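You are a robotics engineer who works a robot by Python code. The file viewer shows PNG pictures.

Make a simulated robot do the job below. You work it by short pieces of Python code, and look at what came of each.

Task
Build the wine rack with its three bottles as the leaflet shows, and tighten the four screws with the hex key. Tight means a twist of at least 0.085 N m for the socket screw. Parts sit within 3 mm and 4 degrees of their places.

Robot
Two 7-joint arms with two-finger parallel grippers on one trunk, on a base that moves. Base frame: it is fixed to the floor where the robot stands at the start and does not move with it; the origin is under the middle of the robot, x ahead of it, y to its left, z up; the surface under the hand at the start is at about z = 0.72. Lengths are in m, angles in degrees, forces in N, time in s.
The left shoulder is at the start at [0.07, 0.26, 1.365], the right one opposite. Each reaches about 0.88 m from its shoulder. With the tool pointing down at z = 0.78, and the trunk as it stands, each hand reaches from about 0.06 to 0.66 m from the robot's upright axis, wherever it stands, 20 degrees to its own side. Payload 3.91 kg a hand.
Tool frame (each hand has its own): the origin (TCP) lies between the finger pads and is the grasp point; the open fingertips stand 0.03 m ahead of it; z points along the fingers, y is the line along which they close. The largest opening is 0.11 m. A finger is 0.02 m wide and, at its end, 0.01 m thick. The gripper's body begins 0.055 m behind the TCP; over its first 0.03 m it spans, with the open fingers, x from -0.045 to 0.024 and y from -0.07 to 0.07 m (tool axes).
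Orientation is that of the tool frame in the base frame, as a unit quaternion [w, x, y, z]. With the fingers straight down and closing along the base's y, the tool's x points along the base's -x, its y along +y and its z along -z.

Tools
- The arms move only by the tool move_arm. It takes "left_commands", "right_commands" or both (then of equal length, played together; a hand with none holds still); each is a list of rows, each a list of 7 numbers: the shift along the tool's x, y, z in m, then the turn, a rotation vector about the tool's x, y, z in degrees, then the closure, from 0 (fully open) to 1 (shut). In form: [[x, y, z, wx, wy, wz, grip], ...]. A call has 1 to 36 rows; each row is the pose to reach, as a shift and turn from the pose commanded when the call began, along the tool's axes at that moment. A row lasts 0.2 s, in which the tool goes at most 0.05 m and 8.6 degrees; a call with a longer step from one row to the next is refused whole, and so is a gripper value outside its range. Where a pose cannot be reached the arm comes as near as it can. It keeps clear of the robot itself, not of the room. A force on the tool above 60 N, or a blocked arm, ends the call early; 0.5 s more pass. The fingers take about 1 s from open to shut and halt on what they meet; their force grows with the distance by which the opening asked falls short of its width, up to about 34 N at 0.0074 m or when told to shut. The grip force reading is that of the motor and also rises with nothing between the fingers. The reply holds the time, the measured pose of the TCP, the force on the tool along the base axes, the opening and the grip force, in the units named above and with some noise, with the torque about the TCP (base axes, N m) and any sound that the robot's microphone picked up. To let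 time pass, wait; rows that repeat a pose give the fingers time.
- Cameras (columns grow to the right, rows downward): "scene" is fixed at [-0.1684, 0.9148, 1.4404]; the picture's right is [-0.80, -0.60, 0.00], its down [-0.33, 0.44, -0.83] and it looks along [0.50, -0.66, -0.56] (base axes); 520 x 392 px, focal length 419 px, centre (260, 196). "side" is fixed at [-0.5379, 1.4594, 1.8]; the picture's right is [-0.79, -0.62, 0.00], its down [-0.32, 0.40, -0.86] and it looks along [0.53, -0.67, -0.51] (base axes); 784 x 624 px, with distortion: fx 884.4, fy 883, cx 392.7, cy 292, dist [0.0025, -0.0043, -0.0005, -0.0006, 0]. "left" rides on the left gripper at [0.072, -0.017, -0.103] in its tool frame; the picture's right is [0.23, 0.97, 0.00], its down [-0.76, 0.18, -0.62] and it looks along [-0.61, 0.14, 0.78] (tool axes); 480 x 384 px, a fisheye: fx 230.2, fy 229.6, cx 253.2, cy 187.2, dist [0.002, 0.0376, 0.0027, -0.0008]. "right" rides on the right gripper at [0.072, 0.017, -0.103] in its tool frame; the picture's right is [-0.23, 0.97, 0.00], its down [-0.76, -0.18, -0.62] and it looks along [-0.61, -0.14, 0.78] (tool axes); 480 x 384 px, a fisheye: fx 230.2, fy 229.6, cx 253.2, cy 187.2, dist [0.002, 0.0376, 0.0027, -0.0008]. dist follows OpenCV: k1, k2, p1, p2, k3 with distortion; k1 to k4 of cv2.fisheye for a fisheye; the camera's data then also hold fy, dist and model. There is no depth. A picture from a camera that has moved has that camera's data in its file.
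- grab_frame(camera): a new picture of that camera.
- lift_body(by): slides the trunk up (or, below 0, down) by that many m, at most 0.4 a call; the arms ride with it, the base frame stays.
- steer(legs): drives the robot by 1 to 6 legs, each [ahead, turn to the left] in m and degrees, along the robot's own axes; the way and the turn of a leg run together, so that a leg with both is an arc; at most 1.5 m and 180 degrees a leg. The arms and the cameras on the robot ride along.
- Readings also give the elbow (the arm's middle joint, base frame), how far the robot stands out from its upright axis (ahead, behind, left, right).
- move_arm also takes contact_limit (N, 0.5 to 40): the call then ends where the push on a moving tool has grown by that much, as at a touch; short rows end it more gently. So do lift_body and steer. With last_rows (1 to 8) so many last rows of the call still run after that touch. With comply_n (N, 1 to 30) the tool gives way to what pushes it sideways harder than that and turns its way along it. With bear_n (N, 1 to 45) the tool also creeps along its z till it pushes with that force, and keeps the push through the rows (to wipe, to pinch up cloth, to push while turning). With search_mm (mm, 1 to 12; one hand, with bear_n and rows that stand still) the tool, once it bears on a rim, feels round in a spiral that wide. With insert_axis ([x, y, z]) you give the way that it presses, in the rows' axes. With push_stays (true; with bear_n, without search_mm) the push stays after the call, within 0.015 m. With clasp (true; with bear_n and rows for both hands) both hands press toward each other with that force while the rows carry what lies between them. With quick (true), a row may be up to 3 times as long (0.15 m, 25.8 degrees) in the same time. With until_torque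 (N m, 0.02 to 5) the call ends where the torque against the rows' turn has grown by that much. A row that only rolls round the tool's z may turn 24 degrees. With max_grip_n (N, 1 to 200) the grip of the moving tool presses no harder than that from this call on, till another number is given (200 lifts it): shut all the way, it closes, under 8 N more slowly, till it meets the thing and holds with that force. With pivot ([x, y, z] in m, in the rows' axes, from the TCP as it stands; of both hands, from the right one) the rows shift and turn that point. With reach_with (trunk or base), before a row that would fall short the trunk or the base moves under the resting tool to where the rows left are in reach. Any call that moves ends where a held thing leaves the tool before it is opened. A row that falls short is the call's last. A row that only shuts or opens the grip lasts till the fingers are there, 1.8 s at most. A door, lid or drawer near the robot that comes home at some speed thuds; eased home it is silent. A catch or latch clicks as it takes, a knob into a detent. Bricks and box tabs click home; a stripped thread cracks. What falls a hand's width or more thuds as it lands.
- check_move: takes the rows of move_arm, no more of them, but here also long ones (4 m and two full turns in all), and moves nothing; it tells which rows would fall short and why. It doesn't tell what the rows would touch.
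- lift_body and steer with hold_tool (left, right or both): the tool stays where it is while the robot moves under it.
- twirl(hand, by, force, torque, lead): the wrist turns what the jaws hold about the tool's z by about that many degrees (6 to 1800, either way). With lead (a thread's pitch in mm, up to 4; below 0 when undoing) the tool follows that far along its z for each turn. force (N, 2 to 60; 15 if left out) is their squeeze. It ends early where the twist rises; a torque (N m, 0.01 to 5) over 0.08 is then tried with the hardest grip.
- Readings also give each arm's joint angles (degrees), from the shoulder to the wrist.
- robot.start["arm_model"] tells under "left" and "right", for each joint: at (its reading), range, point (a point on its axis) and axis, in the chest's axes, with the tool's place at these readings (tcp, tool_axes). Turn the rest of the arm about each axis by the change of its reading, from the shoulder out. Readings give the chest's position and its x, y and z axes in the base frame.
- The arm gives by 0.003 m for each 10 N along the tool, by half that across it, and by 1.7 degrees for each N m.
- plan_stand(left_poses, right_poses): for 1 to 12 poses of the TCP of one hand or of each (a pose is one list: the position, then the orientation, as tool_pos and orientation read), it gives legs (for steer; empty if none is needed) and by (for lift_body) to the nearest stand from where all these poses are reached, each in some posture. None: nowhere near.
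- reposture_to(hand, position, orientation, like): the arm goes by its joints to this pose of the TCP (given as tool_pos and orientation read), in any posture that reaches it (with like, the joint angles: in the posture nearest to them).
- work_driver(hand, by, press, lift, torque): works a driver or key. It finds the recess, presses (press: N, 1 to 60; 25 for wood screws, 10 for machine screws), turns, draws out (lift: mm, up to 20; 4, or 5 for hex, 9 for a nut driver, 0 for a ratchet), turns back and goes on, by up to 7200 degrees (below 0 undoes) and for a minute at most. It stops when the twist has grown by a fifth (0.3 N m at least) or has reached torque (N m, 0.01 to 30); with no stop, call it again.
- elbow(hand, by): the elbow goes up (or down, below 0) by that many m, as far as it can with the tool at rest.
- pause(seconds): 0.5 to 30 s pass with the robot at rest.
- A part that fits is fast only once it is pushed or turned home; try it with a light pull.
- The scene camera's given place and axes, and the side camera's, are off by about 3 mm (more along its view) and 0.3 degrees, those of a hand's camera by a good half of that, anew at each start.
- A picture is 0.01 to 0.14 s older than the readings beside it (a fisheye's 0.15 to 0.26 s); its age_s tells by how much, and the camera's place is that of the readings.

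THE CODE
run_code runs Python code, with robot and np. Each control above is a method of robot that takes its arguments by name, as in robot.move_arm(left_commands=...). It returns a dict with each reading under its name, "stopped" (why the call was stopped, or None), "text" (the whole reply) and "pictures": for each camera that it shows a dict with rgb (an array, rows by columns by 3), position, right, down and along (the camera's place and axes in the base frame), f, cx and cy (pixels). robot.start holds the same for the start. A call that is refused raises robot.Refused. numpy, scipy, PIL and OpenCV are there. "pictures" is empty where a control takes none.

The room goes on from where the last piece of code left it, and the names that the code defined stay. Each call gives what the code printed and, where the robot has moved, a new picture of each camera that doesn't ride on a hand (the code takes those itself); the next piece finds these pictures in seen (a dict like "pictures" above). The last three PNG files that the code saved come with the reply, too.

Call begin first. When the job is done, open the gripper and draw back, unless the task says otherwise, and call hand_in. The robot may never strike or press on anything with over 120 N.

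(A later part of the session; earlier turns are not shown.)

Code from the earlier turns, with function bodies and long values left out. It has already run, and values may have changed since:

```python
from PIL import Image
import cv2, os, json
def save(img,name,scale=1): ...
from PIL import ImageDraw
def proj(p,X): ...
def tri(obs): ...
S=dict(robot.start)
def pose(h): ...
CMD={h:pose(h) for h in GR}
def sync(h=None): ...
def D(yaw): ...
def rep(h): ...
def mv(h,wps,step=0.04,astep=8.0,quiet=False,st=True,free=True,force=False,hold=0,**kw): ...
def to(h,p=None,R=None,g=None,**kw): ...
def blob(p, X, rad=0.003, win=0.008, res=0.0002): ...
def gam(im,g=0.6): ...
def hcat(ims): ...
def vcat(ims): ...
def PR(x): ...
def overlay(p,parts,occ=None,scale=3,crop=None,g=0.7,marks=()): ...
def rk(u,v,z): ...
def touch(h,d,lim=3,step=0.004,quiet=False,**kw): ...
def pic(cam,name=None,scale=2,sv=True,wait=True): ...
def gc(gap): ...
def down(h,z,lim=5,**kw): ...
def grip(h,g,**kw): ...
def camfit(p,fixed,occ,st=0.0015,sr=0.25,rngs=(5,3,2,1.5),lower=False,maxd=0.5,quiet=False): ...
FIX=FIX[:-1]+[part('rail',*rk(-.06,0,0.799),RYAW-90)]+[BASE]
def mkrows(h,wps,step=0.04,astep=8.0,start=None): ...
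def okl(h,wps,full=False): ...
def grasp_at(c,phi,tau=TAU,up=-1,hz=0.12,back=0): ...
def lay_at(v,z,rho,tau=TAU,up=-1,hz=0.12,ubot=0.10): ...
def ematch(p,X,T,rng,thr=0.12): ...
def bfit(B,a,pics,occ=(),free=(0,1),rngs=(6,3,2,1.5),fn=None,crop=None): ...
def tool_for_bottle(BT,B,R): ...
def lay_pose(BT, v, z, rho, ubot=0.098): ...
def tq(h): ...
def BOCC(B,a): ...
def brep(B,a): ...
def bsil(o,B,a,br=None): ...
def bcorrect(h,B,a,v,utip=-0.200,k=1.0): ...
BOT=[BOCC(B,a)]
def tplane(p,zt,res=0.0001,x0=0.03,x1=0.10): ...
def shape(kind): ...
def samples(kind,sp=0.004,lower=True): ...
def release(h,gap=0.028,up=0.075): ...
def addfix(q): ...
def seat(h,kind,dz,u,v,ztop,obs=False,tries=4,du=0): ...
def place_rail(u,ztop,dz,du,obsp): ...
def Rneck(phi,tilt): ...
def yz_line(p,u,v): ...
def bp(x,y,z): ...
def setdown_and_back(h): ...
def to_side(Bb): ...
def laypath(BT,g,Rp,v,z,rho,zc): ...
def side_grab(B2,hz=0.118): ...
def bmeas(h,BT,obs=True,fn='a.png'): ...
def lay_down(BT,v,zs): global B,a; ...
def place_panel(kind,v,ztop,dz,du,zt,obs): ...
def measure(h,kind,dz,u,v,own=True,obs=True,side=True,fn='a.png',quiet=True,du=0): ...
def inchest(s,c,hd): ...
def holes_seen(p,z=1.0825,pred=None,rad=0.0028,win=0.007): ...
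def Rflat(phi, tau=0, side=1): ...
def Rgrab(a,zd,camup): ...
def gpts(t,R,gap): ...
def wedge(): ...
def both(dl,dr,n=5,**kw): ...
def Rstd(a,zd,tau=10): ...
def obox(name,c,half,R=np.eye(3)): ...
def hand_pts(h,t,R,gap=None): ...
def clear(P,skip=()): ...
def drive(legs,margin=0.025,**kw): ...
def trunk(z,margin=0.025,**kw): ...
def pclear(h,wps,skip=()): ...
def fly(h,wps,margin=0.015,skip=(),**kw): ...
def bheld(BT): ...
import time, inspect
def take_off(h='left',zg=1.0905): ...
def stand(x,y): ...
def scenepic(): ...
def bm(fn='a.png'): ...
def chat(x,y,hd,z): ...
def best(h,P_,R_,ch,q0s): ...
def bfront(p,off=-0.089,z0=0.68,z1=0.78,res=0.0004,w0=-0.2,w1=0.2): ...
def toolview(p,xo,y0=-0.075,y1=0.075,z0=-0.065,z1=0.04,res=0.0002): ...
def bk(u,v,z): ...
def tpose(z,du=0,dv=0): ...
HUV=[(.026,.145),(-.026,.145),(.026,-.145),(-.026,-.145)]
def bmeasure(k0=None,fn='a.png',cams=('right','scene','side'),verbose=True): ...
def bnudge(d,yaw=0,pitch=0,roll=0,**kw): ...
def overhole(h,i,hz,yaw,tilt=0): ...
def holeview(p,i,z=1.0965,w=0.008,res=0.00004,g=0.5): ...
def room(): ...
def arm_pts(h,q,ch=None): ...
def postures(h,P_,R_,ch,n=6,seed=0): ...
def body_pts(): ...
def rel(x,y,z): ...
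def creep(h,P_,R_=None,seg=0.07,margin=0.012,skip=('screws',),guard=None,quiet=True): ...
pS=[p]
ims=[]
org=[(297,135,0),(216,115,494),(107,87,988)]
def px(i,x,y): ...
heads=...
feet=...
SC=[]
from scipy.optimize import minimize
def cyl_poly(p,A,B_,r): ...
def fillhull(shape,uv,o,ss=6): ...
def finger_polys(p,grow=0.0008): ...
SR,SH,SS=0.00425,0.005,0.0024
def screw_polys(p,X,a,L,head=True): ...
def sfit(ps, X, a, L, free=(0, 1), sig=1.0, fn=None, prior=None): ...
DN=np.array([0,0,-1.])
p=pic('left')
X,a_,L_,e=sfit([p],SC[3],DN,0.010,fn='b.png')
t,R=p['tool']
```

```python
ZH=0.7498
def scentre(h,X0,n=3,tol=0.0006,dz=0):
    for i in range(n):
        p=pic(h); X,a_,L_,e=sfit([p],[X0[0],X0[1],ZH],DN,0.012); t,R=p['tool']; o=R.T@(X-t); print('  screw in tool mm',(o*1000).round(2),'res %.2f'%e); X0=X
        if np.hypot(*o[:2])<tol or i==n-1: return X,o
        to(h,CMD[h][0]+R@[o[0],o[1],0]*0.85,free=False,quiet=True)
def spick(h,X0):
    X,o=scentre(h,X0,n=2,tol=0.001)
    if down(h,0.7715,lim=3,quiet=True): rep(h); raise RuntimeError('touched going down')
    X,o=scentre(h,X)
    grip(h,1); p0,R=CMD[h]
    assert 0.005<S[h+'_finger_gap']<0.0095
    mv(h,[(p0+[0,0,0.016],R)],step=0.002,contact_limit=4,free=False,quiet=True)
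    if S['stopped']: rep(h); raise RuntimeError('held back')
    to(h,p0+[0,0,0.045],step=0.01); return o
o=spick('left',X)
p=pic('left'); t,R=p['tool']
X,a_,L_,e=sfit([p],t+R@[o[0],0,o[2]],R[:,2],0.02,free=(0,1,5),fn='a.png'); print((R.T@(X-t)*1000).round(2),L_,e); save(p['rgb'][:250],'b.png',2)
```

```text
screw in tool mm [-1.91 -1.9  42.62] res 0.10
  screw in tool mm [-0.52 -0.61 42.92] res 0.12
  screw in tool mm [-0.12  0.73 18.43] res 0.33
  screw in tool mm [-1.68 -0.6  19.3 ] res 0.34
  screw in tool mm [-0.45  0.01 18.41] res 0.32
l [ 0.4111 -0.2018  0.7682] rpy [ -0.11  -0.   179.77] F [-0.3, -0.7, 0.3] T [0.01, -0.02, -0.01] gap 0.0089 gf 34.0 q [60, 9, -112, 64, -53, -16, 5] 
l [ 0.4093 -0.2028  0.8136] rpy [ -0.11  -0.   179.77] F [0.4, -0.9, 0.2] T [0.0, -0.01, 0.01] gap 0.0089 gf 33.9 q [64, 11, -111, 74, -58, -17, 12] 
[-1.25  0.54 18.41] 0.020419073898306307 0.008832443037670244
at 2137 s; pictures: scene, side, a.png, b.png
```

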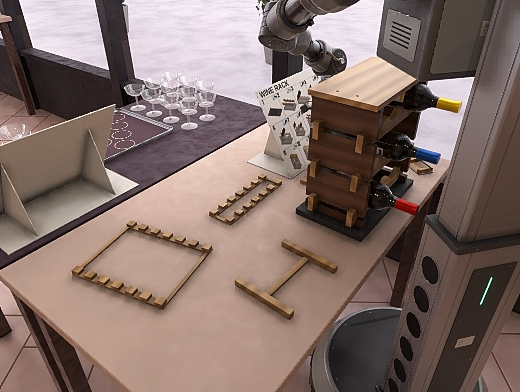

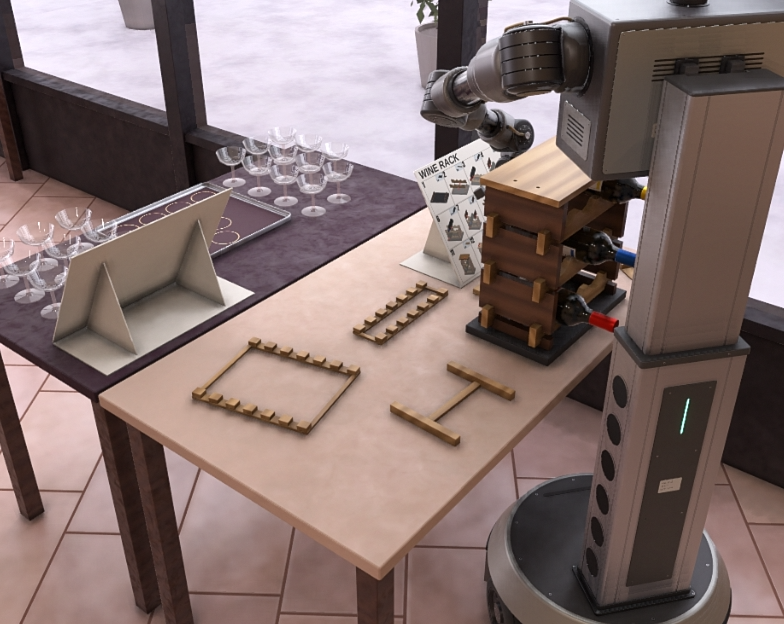

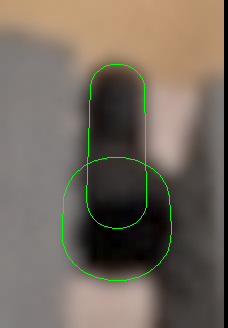

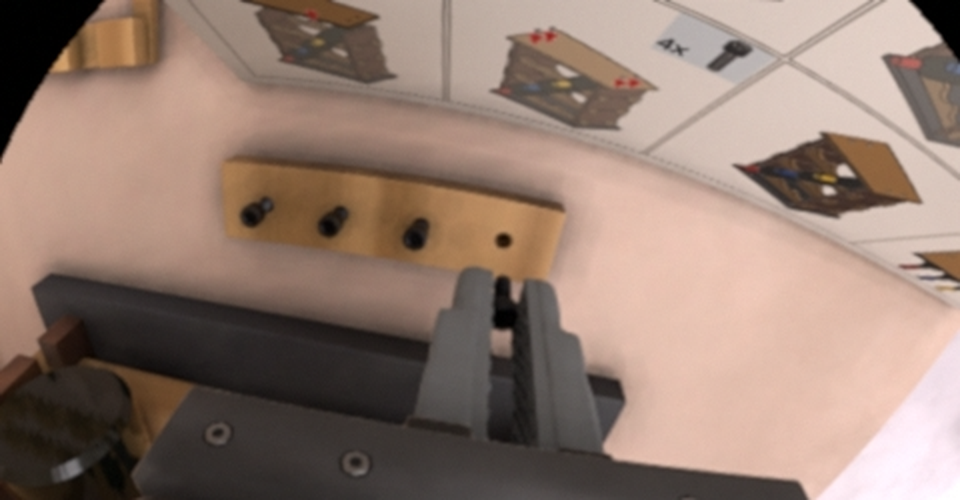

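```python
SO=R.T@(X-t); SO[1]=0.0003; print(SO)
creep('left',[0.435,-0.21,0.90],guard=5,quiet=False)
creep('left',[0.45,-0.23,1.19],quiet=False)
Xh=rk(*HUV[2],1.0965)
w=[(Xh+[0,0,0.085],D(-180))]; print(pclear('left',w),okl('left',w)); fly('left',w)
to('left',Xh+[0.001,0,0.0434+0.016],D(-180))
def smeas(h,i,SO,fn='a.png'):
    p=pic(h); t,R=p['tool']; pc=camfit(p,FIX,FIX+BOT,quiet=True); Xh=rk(*HUV[i],1.0965)
    b=blob(pc,Xh,0.0033,0.008); H=b[3]
    # hole into the camera's own (uncorrected) frame
    M0=np.c_[p['right'],p['down'],p['along']]; M1=np.c_[pc['right'],pc['down'],pc['along']]; H0=p['position']+M0@M1.T@(H-pc['position'])
    oh=R.T@(H0-t)
    X,a_,L_,e=sfit([p],t+R@SO,R[:,2],0.02,free=(0,1)); os_=R.T@(X-t)+[0,0,0.025]
    print('  hole in tool',(oh*1000).round(2),'tip',(os_*1000).round(2),'res %.3f'%e,'hole vs model',((H-Xh)*1000).round(1))
    if fn:
        c=proj(p,H0).astype(int); overlay(p,[],scale=10,crop=(c[0]-30,c[1]-20,c[0]+30,c[1]+40),marks=[H0,t+R@os_]).save(fn)
    return oh,os_,R
oh,os_,R=smeas('left',2,SO)
```

```text
[-0.0013  0.0003  0.0184]
  at [ 0.422 -0.206  0.857] pred (0.027, 'bottom') arm (0.03, 'bottom') elbow [0.4945, -0.0115, 1.2278]
  at [ 0.435 -0.21   0.9  ] pred (0.042, 'bottom') arm (0.044, 'bottom') elbow [0.5065, -0.0083, 1.2568]
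  at [ 0.438 -0.213  0.957] pred (0.05, 'bottom') arm (0.06, 'bottom') elbow [0.5187, -0.0102, 1.3024]
  at [ 0.441 -0.217  1.015] pred (0.054, 'bottom') arm (0.082, 'rack') elbow [0.5256, -0.0162, 1.3645]
  at [ 0.444 -0.222  1.074] pred (0.079, 'rack') arm (0.118, 'rack') elbow [0.5229, -0.0164, 1.4156]
  at [ 0.447 -0.226  1.132] pred (0.102, 'bottom') arm (0.166, 'rack') elbow [0.5164, -0.0096, 1.4689]
  at [ 0.45 -0.23  1.19] pred (0.128, 'rack') arm (0.216, 'rack') elbow [0.5041, -0.004, 1.5195]
(0.05, 'rack') 4 rows: every row is in reach
l [ 0.2656 -0.2542  1.182 ] rpy [ -0.11  -0.   179.77] F [-0.3, 1.2, -0.5] T [0.01, -0.02, -0.03] gap 0.0089 gf 33.6 q [112, -2, -102, 113, -70, 15, 65] 
l [ 0.2673 -0.2502  1.1557] rpy [  -0.11    0.   -179.54] F [-0.2, 0.5, 0.6] T [-0.01, 0.01, -0.02] gap 0.0089 gf 34.2 q [109, -2, -104, 113, -69, 11, 65] 
  hole in tool [-2.09 -1.46 58.47] tip [-1.64  0.14 43.41] res 0.110 hole vs model [-1.4 -0.2  0. ]
at 2158 s; pictures: scene, side, a.png
```

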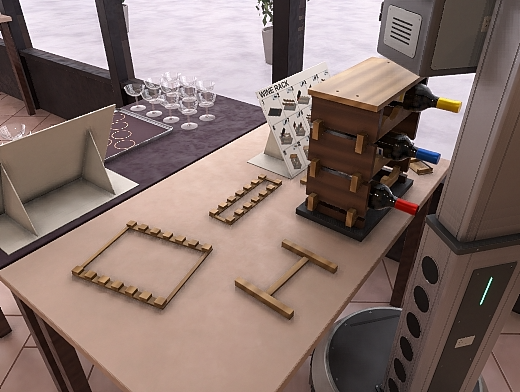

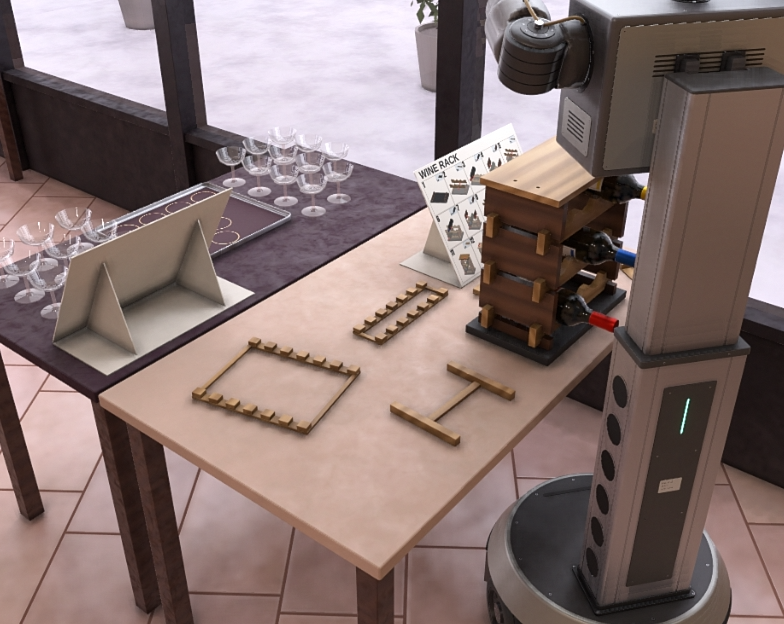

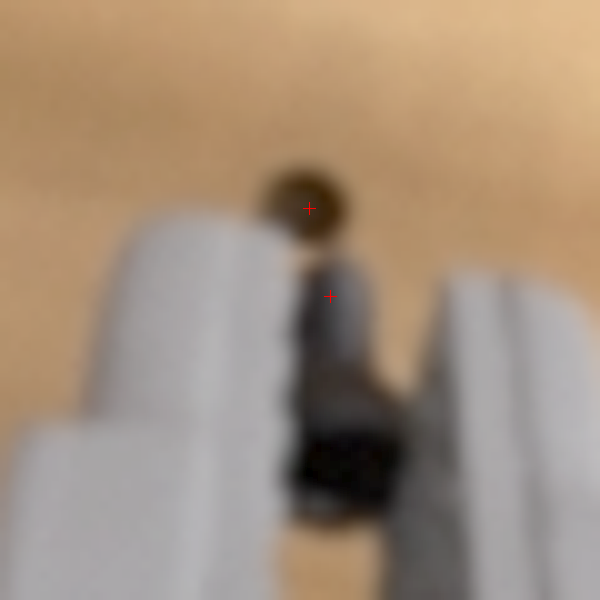

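```python
d=oh-os_; to('left',CMD['left'][0]+R@[d[0]+0.0003,d[1],0],free=False,quiet=True)
oh,os_,R=smeas('left',2,SO,fn=None); pose0=pose('left')[0]
d=oh-os_; print(d*1000)
to('left',CMD['left'][0]+R@[(d[0]+0.0003)*0.8,d[1]*0.8,d[2]-0.004],free=False)
p=pic('left'); t,R=p['tool']; tip=t+R@os_; c=proj(p,tip).astype(int)
overlay(p,[],scale=10,crop=(c[0]-30,c[1]-25,c[0]+30,c[1]+35),marks=[tip,tip+[0,0,-0.004]]).save('a.png')
```

```text
hole in tool [-3.48 -0.02 59.49] tip [-1.79  0.07 43.41] res 0.151 hole vs model [-2.6 -0.1  0. ]
[-1.6897 -0.0913 16.0825]
l [ 0.2668 -0.2492  1.1461] rpy [  -0.11    0.   -179.54] F [-0.7, -0.9, 0.5] T [-0.03, 0.0, 0.03] gap 0.0089 gf 34.1 q [107, -3, -105, 113, -69, 10, 65]
at 2162 s; pictures: scene, side, a.png
```

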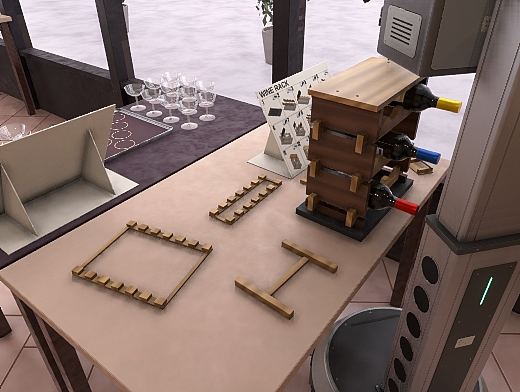

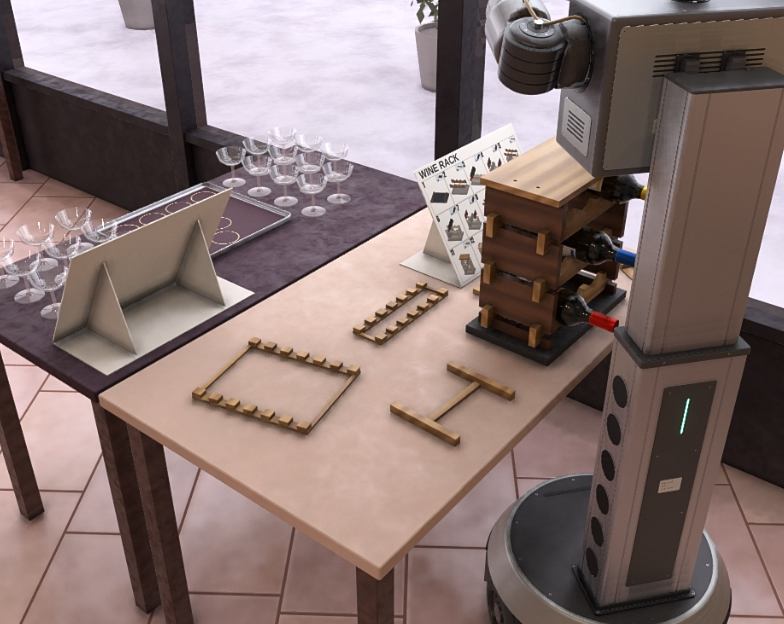

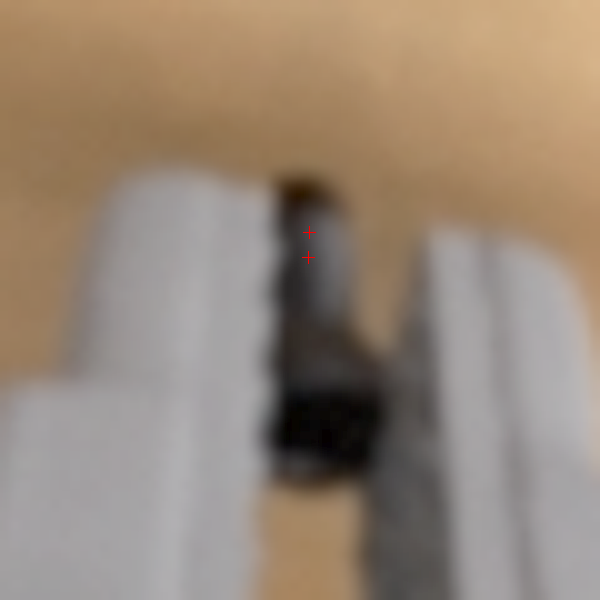

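```python
z0=pose('left')[0][2]
to('left',CMD['left'][0]+[0.0004,0.0002,0],free=False,quiet=True)
st=touch('left',[0,0,-0.018],lim=3,step=0.001,comply_n=1); print('tip depth mm',(1.0965-(pose('left')[0][2]-0.0434))*1000)
p=pic('left'); t,R=p['tool']; tip=t+R@os_; c=proj(p,tip).astype(int)
overlay(p,[],scale=10,crop=(c[0]-30,c[1]-25,c[0]+30,c[1]+35),marks=[tip]).save('a.png')
```

```text
touch [ 0.2659 -0.2506  1.126 ] [-0.8, 0.1, -0.5] -> l [ 0.2659 -0.2502  1.126 ] rpy [  -0.11    0.   -179.54] F [-0.5, -1.3, -0.3] T [0.02, -0.01, 0.0] gap 0.0089 gf 33.3 q [105, -3, -106, 113, -69, 8, 65] 
tip depth mm 13.900000000000245
at 2169 s; pictures: scene, side, a.png
```

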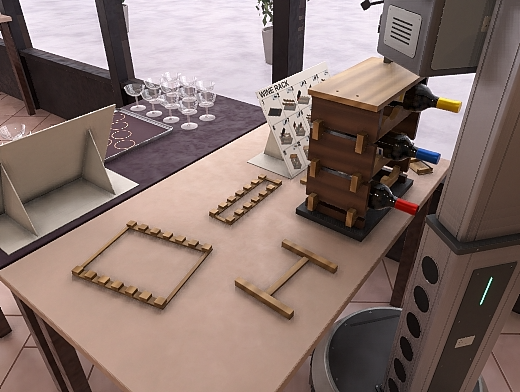

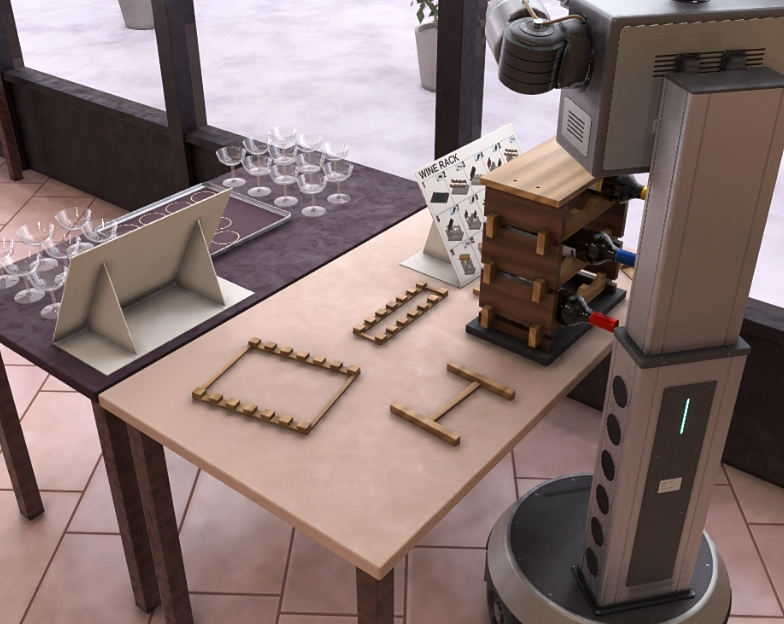

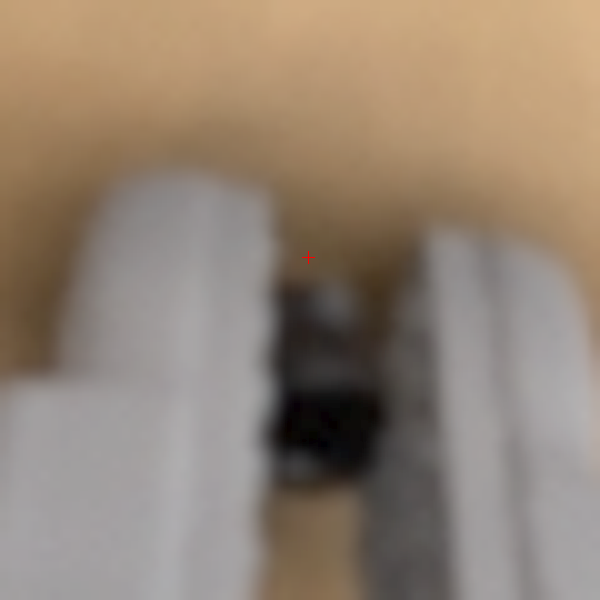

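```python
grip('left',gc(0.02)); t,R=CMD['left']; mv('left',[(t+[0,0,0.03],R)],step=0.005,quiet=True)
p=pic('left'); pc=camfit(p,FIX,FIX+BOT,quiet=True); Xh=rk(*HUV[2],1.0965)
print(sfit([pc],Xh+[0,0,0.011],DN,0.008,free=(0,1,5),fn='a.png'),Xh); save(p['rgb'][:250],'b.png',2)
def goin(y):
    t,R=CMD['left']
    fly('left',[([t[0],t[1],1.19],D(-180)),([0.45,-0.20,1.19],D(-180))],quiet=True)
    creep('left',[0.435,-0.19,0.90]); creep('left',[0.42,y,0.82],guard=5); creep('left',[0.4115,y,0.792],guard=4)
goin(-0.168)
```

```text
l [ 0.266  -0.2505  1.1259] rpy [  -0.11    0.   -179.54] F [0.0, -0.5, -0.8] T [0.02, 0.03, 0.03] gap 0.0194 gf 0.0 q [105, -3, -106, 113, -69, 8, 65] 
(array([ 0.263 , -0.2486,  1.1075]), array([ 0.,  0., -1.]), np.float64(0.00968467358697415), np.float64(0.0846262190400106)) [ 0.265  -0.2493  1.0965]
  at [ 0.435 -0.19   0.9  ] pred (0.041, 'bottom') arm (0.047, 'bottom') elbow [0.5167, -0.0216, 1.3088]
  at [ 0.42  -0.168  0.82 ] pred (0.025, 'bottom') arm (0.028, 'bottom') elbow [0.4978, -0.0072, 1.2403]
  at [ 0.412 -0.168  0.792] pred (0.019, 'bottom') arm (0.021, 'bottom') elbow [0.4835, -0.0125, 1.2175]
at 2194 s; pictures: scene, side, a.png, b.png
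```

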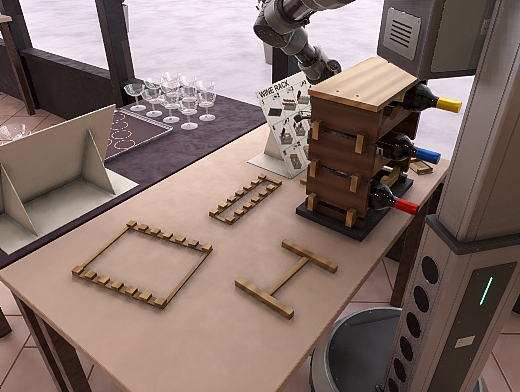

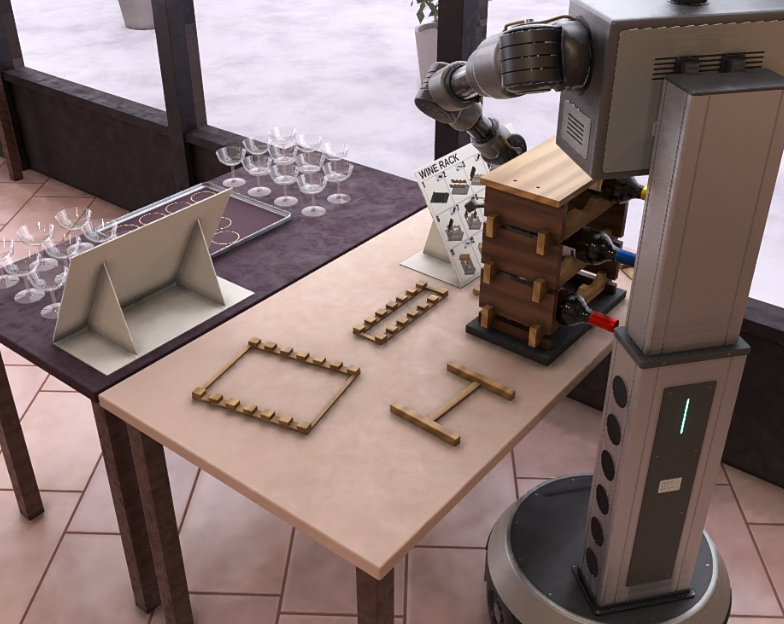

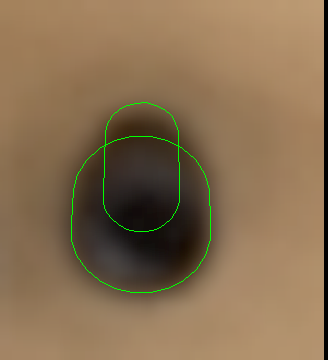

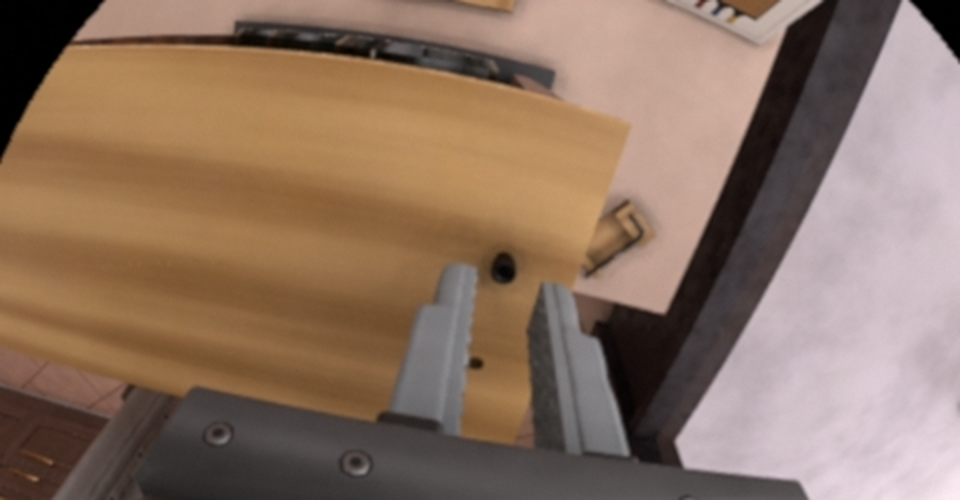

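```python
def getscrew(i):
    o=spick('left',SC[i]); p=pic('left'); t,R=p['tool']
    X,a_,L_,e=sfit([p],t+R@[o[0],0,o[2]],R[:,2],0.02,free=(0,1)); SO=R.T@(X-t); print('held',(SO*1000).round(2),e); return SO
def hover(i,SO):
    Xh=rk(*HUV[i],1.0965); fly('left',[(Xh+[0,0,0.095],D(-180))],quiet=True); sync('left')
    to('left',Xh+[-SO[0],0,SO[2]+0.025+0.023],D(-180),quiet=True)
    for j in range(3):
        oh,os_,R=smeas('left',i,SO); d=oh-os_+[0.0004,0,0]
        if np.hypot(*d[:2])<0.0007 or j==2: break
        to('left',CMD['left'][0]+R@[d[0],d[1],0]*0.85,free=False,quiet=True)
    # remember where the tool should be, in readings
    tgt=pose('left')[0]+R@[d[0],d[1],d[2]]
    to('left',CMD['left'][0]+R@[d[0]*0.8,d[1]*0.8,d[2]-0.005],free=False,step=0.006)
    p=pic('left'); t,R=p['tool']; tip=t+R@os_; c=proj(p,tip).astype(int); hh=t[2]-tgt[2]; print('height',hh,'drift',(pose('left')[0]-tgt)*1000)
    overlay(p,[],scale=10,crop=(c[0]-30,c[1]-25,c[0]+30,c[1]+35),marks=[tip,tip+[0,0,-hh]]).save('b.png'); return os_,tgt
SO=getscrew(2)
creep('left',[0.435,-0.21,0.90],guard=5); creep('left',[0.45,-0.23,1.19])
os_,tgt=hover(3,SO)
```

```text
screw in tool mm [-1.98 -1.05 40.9 ] res 0.09
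  screw in tool mm [-0.32 -0.1  41.2 ] res 0.11
  screw in tool mm [ 0.75 -1.83 24.23] res 0.26
  screw in tool mm [ 0.76 -0.24 22.49] res 0.25
  screw in tool mm [-0.1   1.68 24.14] res 0.30
l [ 0.4091 -0.1656  0.7748] rpy [ -0.11  -0.   179.89] F [0.0, -0.4, 0.1] T [0.01, -0.01, 0.04] gap 0.0091 gf 34.5 q [65, 11, -125, 74, -46, -14, 14] 
l [ 0.4105 -0.1655  0.819 ] rpy [ -0.11  -0.   179.89] F [-0.5, -0.7, -1.0] T [0.01, 0.0, -0.02] gap 0.0091 gf 34.5 q [70, 14, -123, 83, -51, -15, 19] 
held [-0.76  1.38 24.14] 0.008916985474931884
  at [ 0.435 -0.21   0.9  ] pred (0.042, 'bottom') arm (0.043, 'bottom') elbow [0.5065, -0.0246, 1.2901]
  at [ 0.45 -0.23  1.19] pred (0.128, 'rack') arm (0.215, 'rack') elbow [0.4998, -0.0029, 1.5199]
  hole in tool [-2.55 -0.83 71.68] tip [-1.13  0.69 49.14] res 0.182 hole vs model [0.9 0.1 0. ]
  hole in tool [-1.7  -0.04 71.22] tip [-1.09  0.67 49.14] res 0.172 hole vs model [ 0.8 -0.   0. ]
  hole in tool [-1.91  0.99 70.86] tip [-1.15  0.66 49.14] res 0.222 hole vs model [0.8 0.  0. ]
l [ 0.2153 -0.2468  1.1502] rpy [  0.23   0.   180.  ] F [0.2, 0.6, -0.1] T [0.02, 0.0, 0.0] gap 0.0091 gf 34.0 q [110, -8, -102, 116, -67, 11, 74] 
height 0.002635519888113169 drift [-0.8053  1.6019  4.1181]
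at 2239 s; pictures: scene, side, a.png, b.png
```

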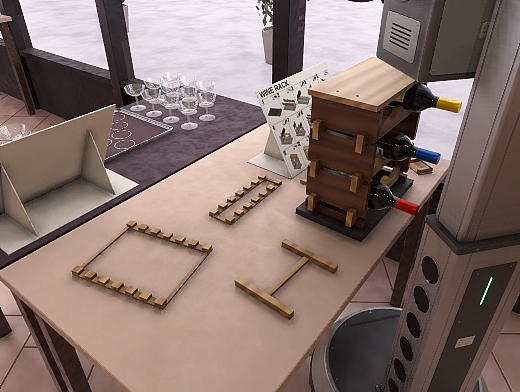

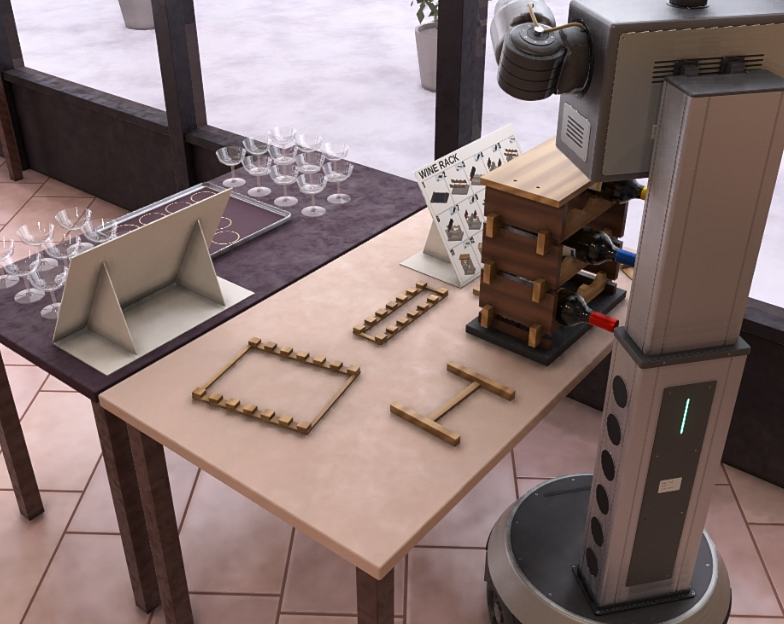

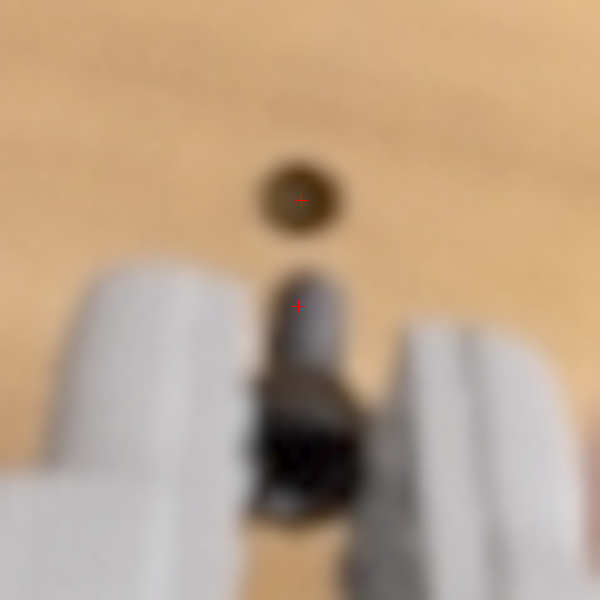

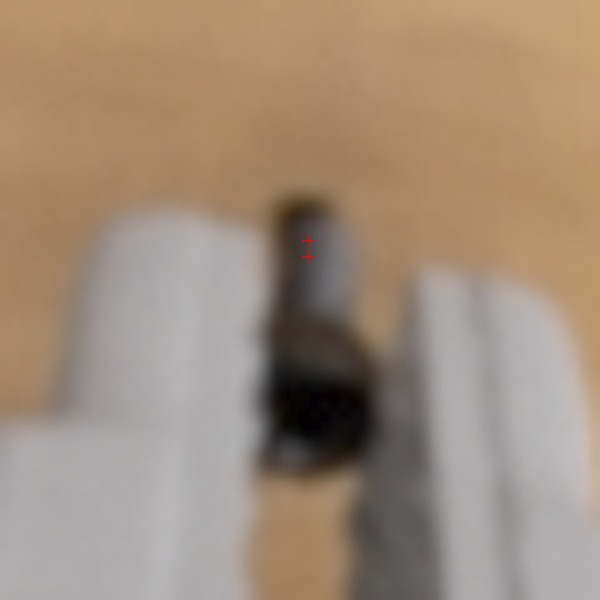

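```python
def feed(os_,depth=0.013):
    zt=pose('left')[0][2]-os_[2]; st=touch('left',[0,0,(1.0965-depth)-zt],lim=3,step=0.001,comply_n=1); dep=(1.0965-(pose('left')[0][2]-os_[2]))*1000; print('tip depth mm',dep)
    p=pic('left'); t,R=p['tool']; tip=t+R@os_; c=proj(p,tip).astype(int)
    overlay(p,[],scale=10,crop=(c[0]-30,c[1]-25,c[0]+30,c[1]+35),marks=[tip]).save('a.png'); return dep
to('left',CMD['left'][0]+[0.0,0.0005,0],free=False,quiet=True)
dep=feed(os_)
```

```text
! stopped in row 8 (left hand): the force on the tool changed by as much as was asked; the commanded pose now lies on the row's line, as far along as the tool got []
touch [ 0.2161 -0.2488  1.1445] [0.4, 1.1, 1.1] -> l [ 0.2161 -0.2489  1.1445] rpy [  0.23   0.   180.  ] F [-0.6, 0.2, -0.2] T [0.01, -0.04, -0.01] gap 0.0091 gf 33.9 q [110, -9, -103, 116, -67, 11, 74] 
tip depth mm 1.1366091156141955
at 2244 s; pictures: scene, side, a.png
```

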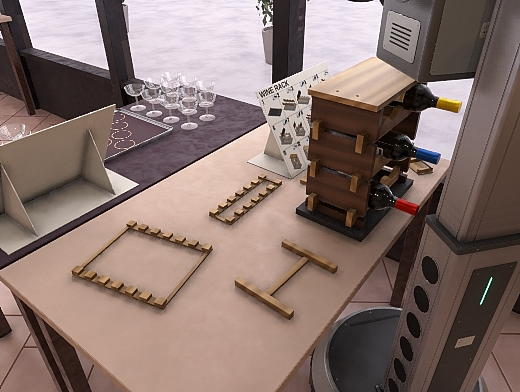

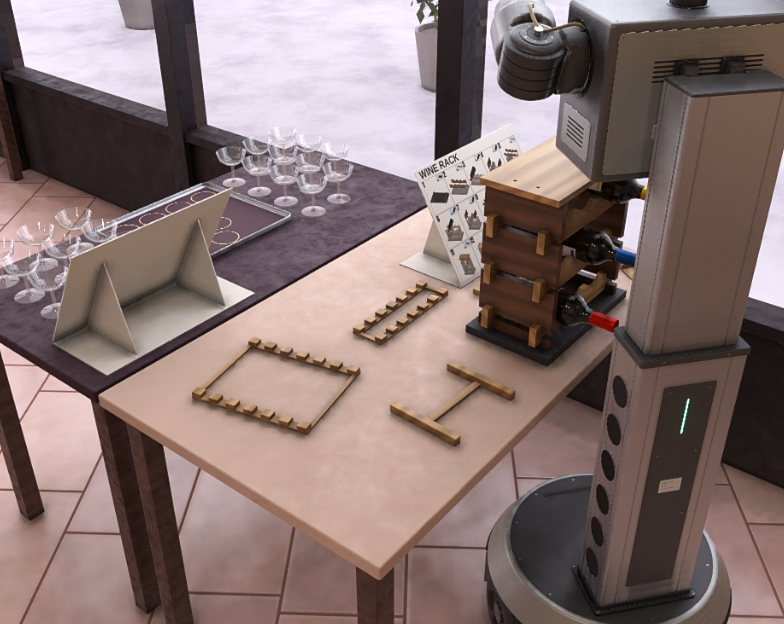

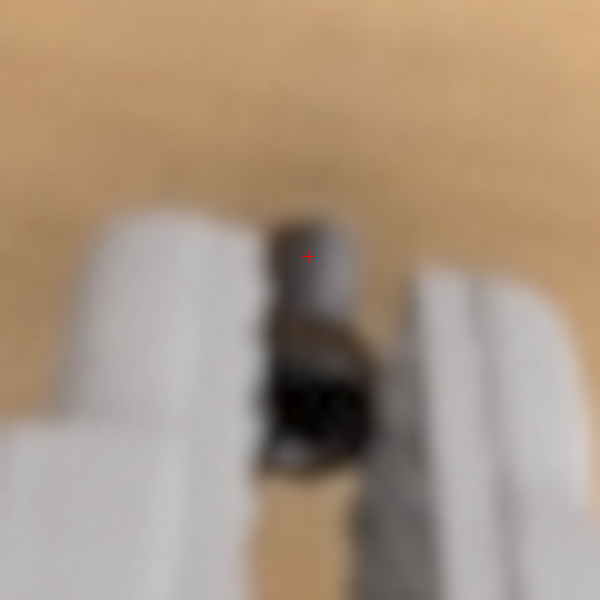

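```python
to('left',CMD['left'][0]+[0.0,0.0009,0.0],free=False)
dep=feed(os_)
```

```text
l [ 0.214  -0.246   1.1431] rpy [  0.23  -0.11 180.  ] F [-0.2, -0.1, 0.2] T [0.0, -0.01, 0.01] gap 0.0091 gf 33.9 q [110, -9, -103, 116, -67, 10, 74] 
  ! stopped in row 2 (left hand): the force on the tool changed by as much as was asked; the commanded pose now lies on the row's line, as far along as the tool got []
touch [ 0.214  -0.2462  1.1431] [0.9, 0.1, 1.6] -> l [ 0.2139 -0.2462  1.1431] rpy [  0.23  -0.11 180.  ] F [0.0, 0.0, 0.4] T [-0.02, 0.01, 0.04] gap 0.0091 gf 34.2 q [110, -9, -103, 116, -67, 10, 74] 
tip depth mm 2.5366091156142634
at 2248 s; pictures: scene, side, a.png
```

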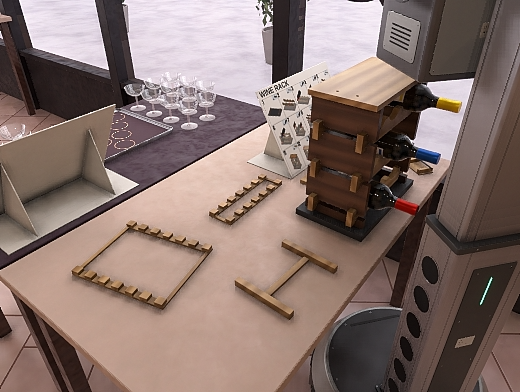

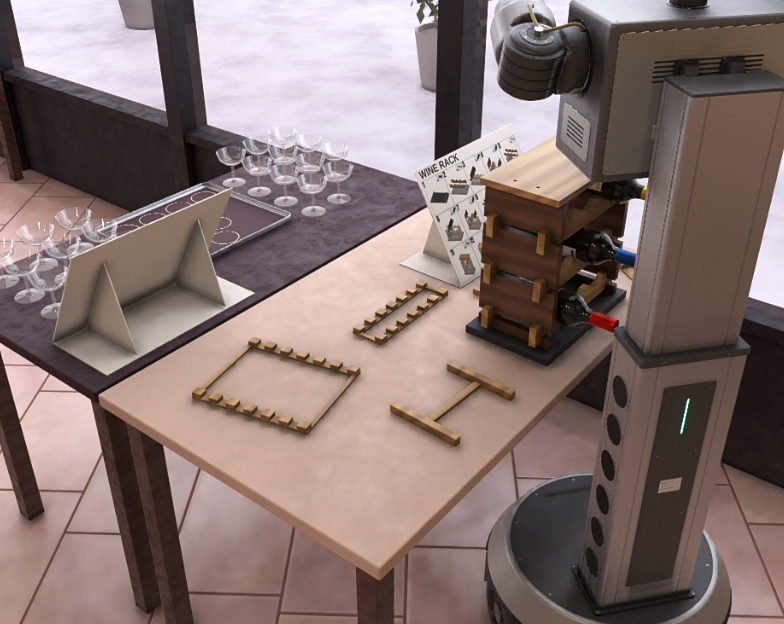

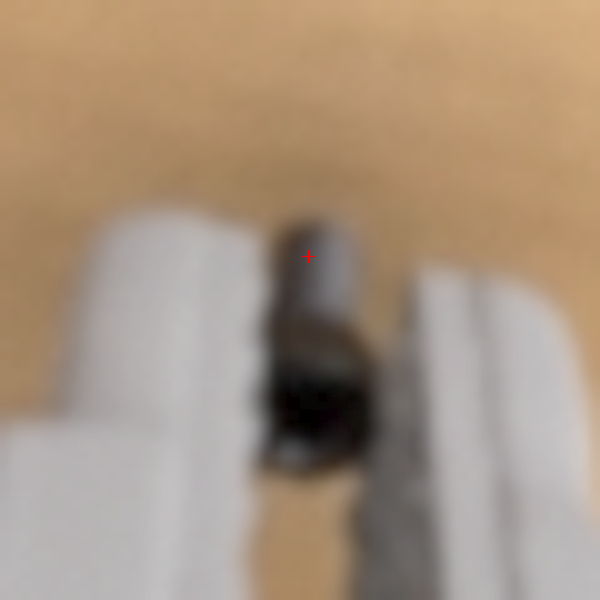

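```python
def feed(os_,depth=0.013,lim=3):
    zt=pose('left')[0][2]-os_[2]; st=touch('left',[0,0,(1.0965-depth)-zt],lim=lim,step=0.001,comply_n=1); dep=(1.0965-(pose('left')[0][2]-os_[2]))*1000; print('tip depth mm',dep)
    p=pic('left'); t,R=p['tool']; tip=t+R@os_; c=proj(p,tip).astype(int)
    overlay(p,[],scale=10,crop=(c[0]-30,c[1]-25,c[0]+30,c[1]+35),marks=[tip]).save('a.png'); return dep
to('left',CMD['left'][0]+[0.0004,0.0,0.0],free=False)
dep=feed(os_,lim=5)
```

```text
l [ 0.2153 -0.2483  1.1442] rpy [  0.23  -0.11 180.  ] F [0.0, 0.4, 0.4] T [0.02, -0.02, 0.01] gap 0.0091 gf 34.1 q [110, -9, -103, 116, -67, 10, 74] 
  ! stopped in row 4 (left hand): the force on the tool changed by as much as was asked; the commanded pose now lies on the row's line, as far along as the tool got []
touch [ 0.2153 -0.2486  1.1442] [-0.5, 0.3, 0.7] -> l [ 0.2153 -0.2485  1.1442] rpy [  0.23  -0.11 180.  ] F [0.5, 0.8, 0.3] T [0.01, -0.03, -0.03] gap 0.0091 gf 33.6 q [110, -9, -103, 116, -67, 10, 74] 
tip depth mm 1.4366091156141625
at 2252 s; pictures: scene, side, a.png
```

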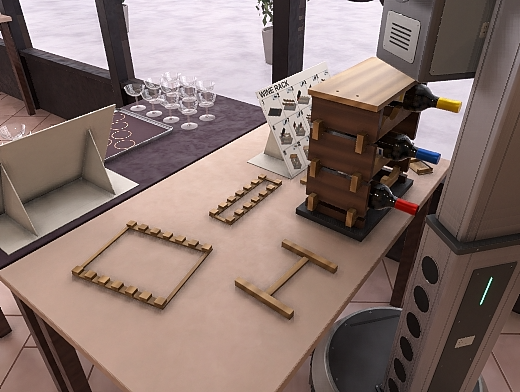

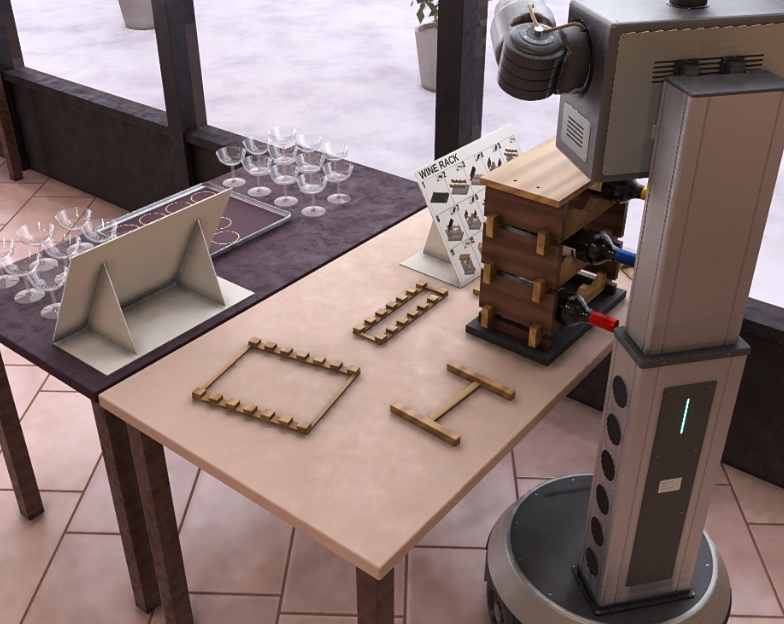

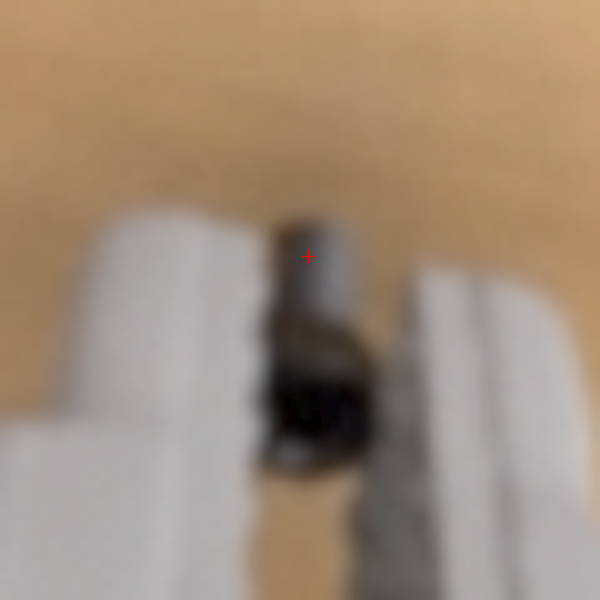

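```python
def hole_in_tool(p,H):
    pc=camfit(p,FIX,FIX+BOT,quiet=True); t,R=p['tool']
    M0=np.c_[p['right'],p['down'],p['along']]; M1=np.c_[pc['right'],pc['down'],pc['along']]; return R.T@(p['position']+M0@M1.T@(H-pc['position'])-t)
p0=pic('left'); H3=rk(*HUV[3],1.0965)+[0.0008,0,0]; print('now',hole_in_tool(p0,H3)*1000)
to('left',CMD['left'][0]+[0,0,0.02],free=False,quiet=True)
oh,_,R=smeas('left',3,SO,fn='b.png'); p=pic('left'); t,R=p['tool']; print(hole_in_tool(p,H3)*1000)
X,a_,L_,e=sfit([p],t+R@SO,R[:,2],0.02,free=(0,1,4),fn='a.png'); print((R.T@(X-t)*1000).round(2),(R.T@(X+a_*0.025-t)*1000).round(2),e)
X,a_,L_,e=sfit([p],t+R@SO,R[:,2],0.02,free=(0,1,4,5)); print((R.T@(X-t)*1000).round(2),(R.T@(X+a_*(0.005+L_)-t)*1000).round(2),L_,e)
```

```text
now [-0.3939  0.5639 46.5938]
  hole in tool [-1.53 -1.03 66.58] tip [-1.05  0.15 49.14] res 0.235 hole vs model [ 0.9 -0.   0. ]
[-1.5908 -1.0578 66.6072]
[-1.02  2.02 24.14] [-1.02 -0.55 49.01] 0.22987024163128064
[-0.73  1.36 24.14] [-0.73 -0.39 47.85] 0.018776818122202533 0.22881155212281296
at 2255 s; pictures: scene, side, b.png, a.png
```

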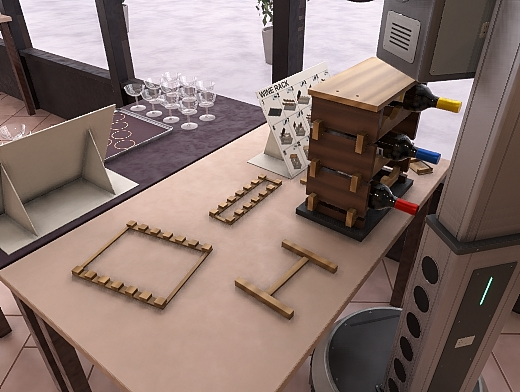

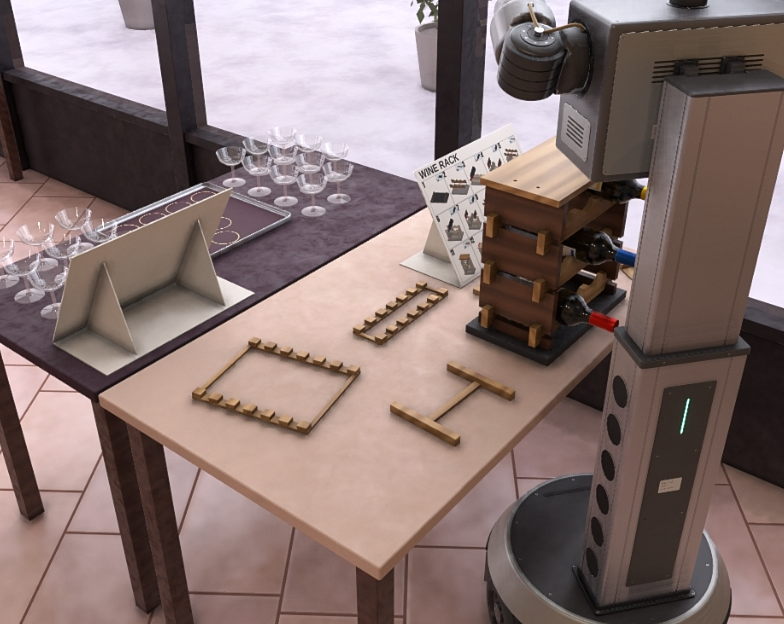

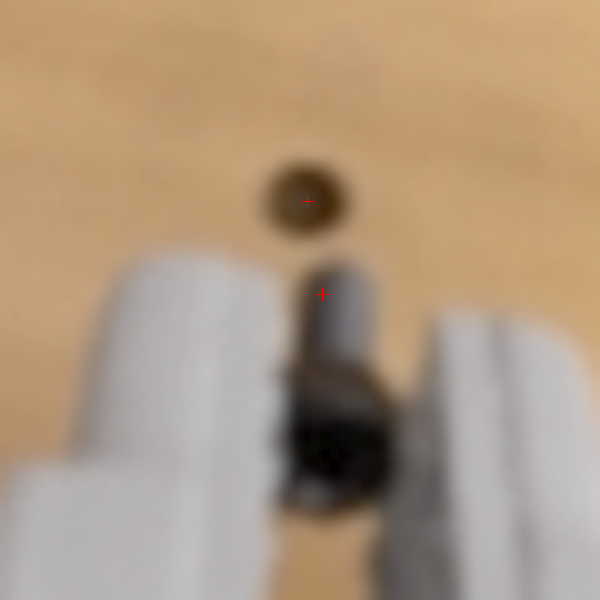

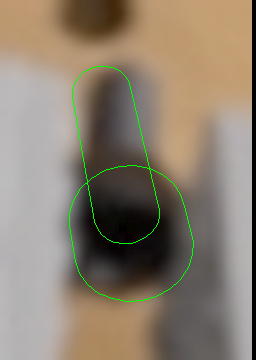

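```python
src=inspect.getsource(sfit).replace("im=p['rgb'][o[1]:e[1],o[0]:e[0],0].astype(float)","im=p['rgb'][o[1]:e[1],o[0]:e[0]].astype(float)@np.array(CH)"); exec(src); CH=[1,0,-1]
X,a_,L_,e=sfit([p],t+R@SO,R[:,2],0.02,free=(0,1),fn='a.png'); print((R.T@(X-t)*1000).round(2),(R.T@(X+a_*0.025-t)*1000).round(2),e)
X,a_,L_,e=sfit([p],t+R@SO,R[:,2],0.02,free=(0,1,4,5),fn='b.png'); print((R.T@(X-t)*1000).round(2),(R.T@(X+a_*(0.005+L_)-t)*1000).round(2),L_,e)
def servo(tip,H,zs=(0.003,0.003,0.003),tol=0.00045):
    for hz in zs:
        p=pic('left'); t,R=p['tool']; d=hole_in_tool(p,H)-tip; print('  hole - tip mm',(d*1000).round(2))
        if np.hypot(*d[:2])<tol and d[2]<hz+0.0015: return True
        to('left',CMD['left'][0]+R@[d[0]*0.85,d[1]*0.85,(d[2]-hz) if d[2]>hz+0.0015 else 0],free=False,quiet=True,step=0.006)
    return False
TIP=np.array([0.0002,0.0014,0.0475]); H3=H3+[0.0003,0.0002,0]
print(servo(TIP,H3,zs=[0.003]*6))
```

```text
[-0.67  1.44 24.14] [-0.67  1.44 49.14] 0.10398272605588622
[-0.78  0.67 24.14] [-0.78  1.68 49.57] 0.020455282631782812 0.10207363604436463
  hole - tip mm [-1.47 -2.63 19.06]
  hole - tip mm [ 0.3  -0.26  2.47]
True
at 2258 s; pictures: scene, side, a.png, b.png
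```

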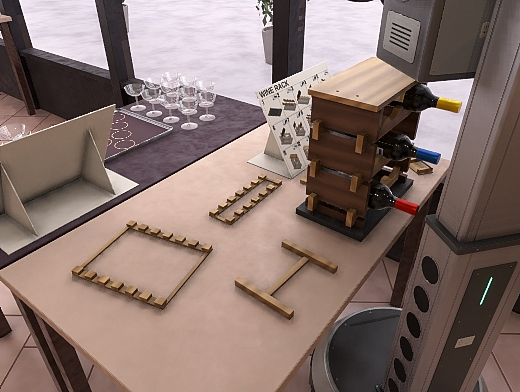

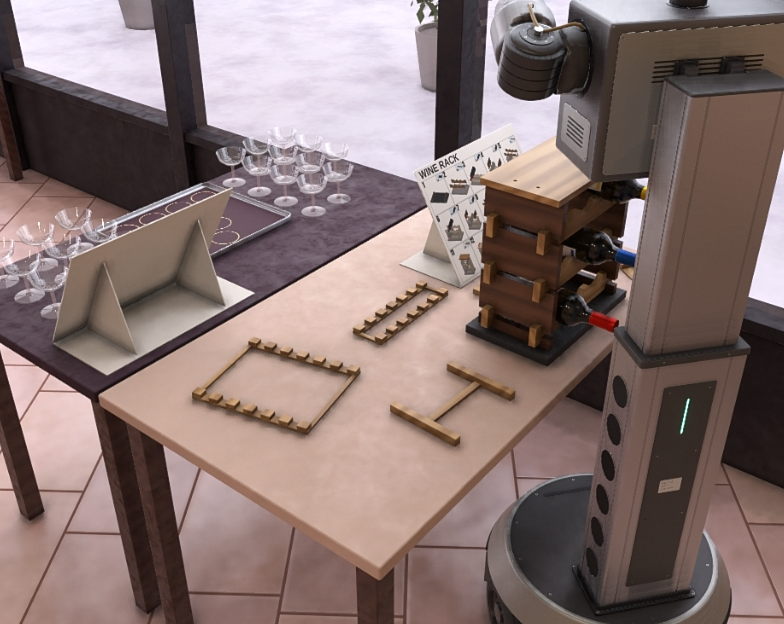

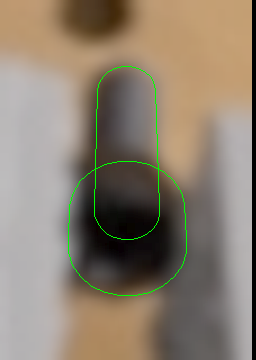

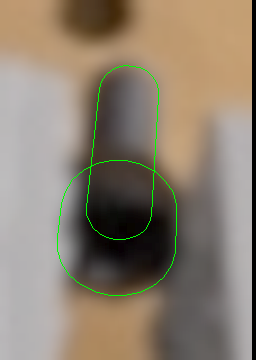

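```python
dep=feed(TIP,lim=4); p=pic('left'); print(hole_in_tool(p,H3)*1000)
```

```text
touch [ 0.2137 -0.2481  1.1293] [0.1, -0.2, 1.0] -> l [ 0.214  -0.2479  1.1296] rpy [  0.23  -0.11 180.  ] F [-0.3, 0.6, -0.1] T [0.01, -0.01, 0.02] gap 0.009 gf 33.9 q [108, -9, -104, 116, -68, 9, 74] 
tip depth mm 14.40000000000019
[ 1.096   0.8682 33.6862]
at 2264 s; pictures: scene, side, a.png
```

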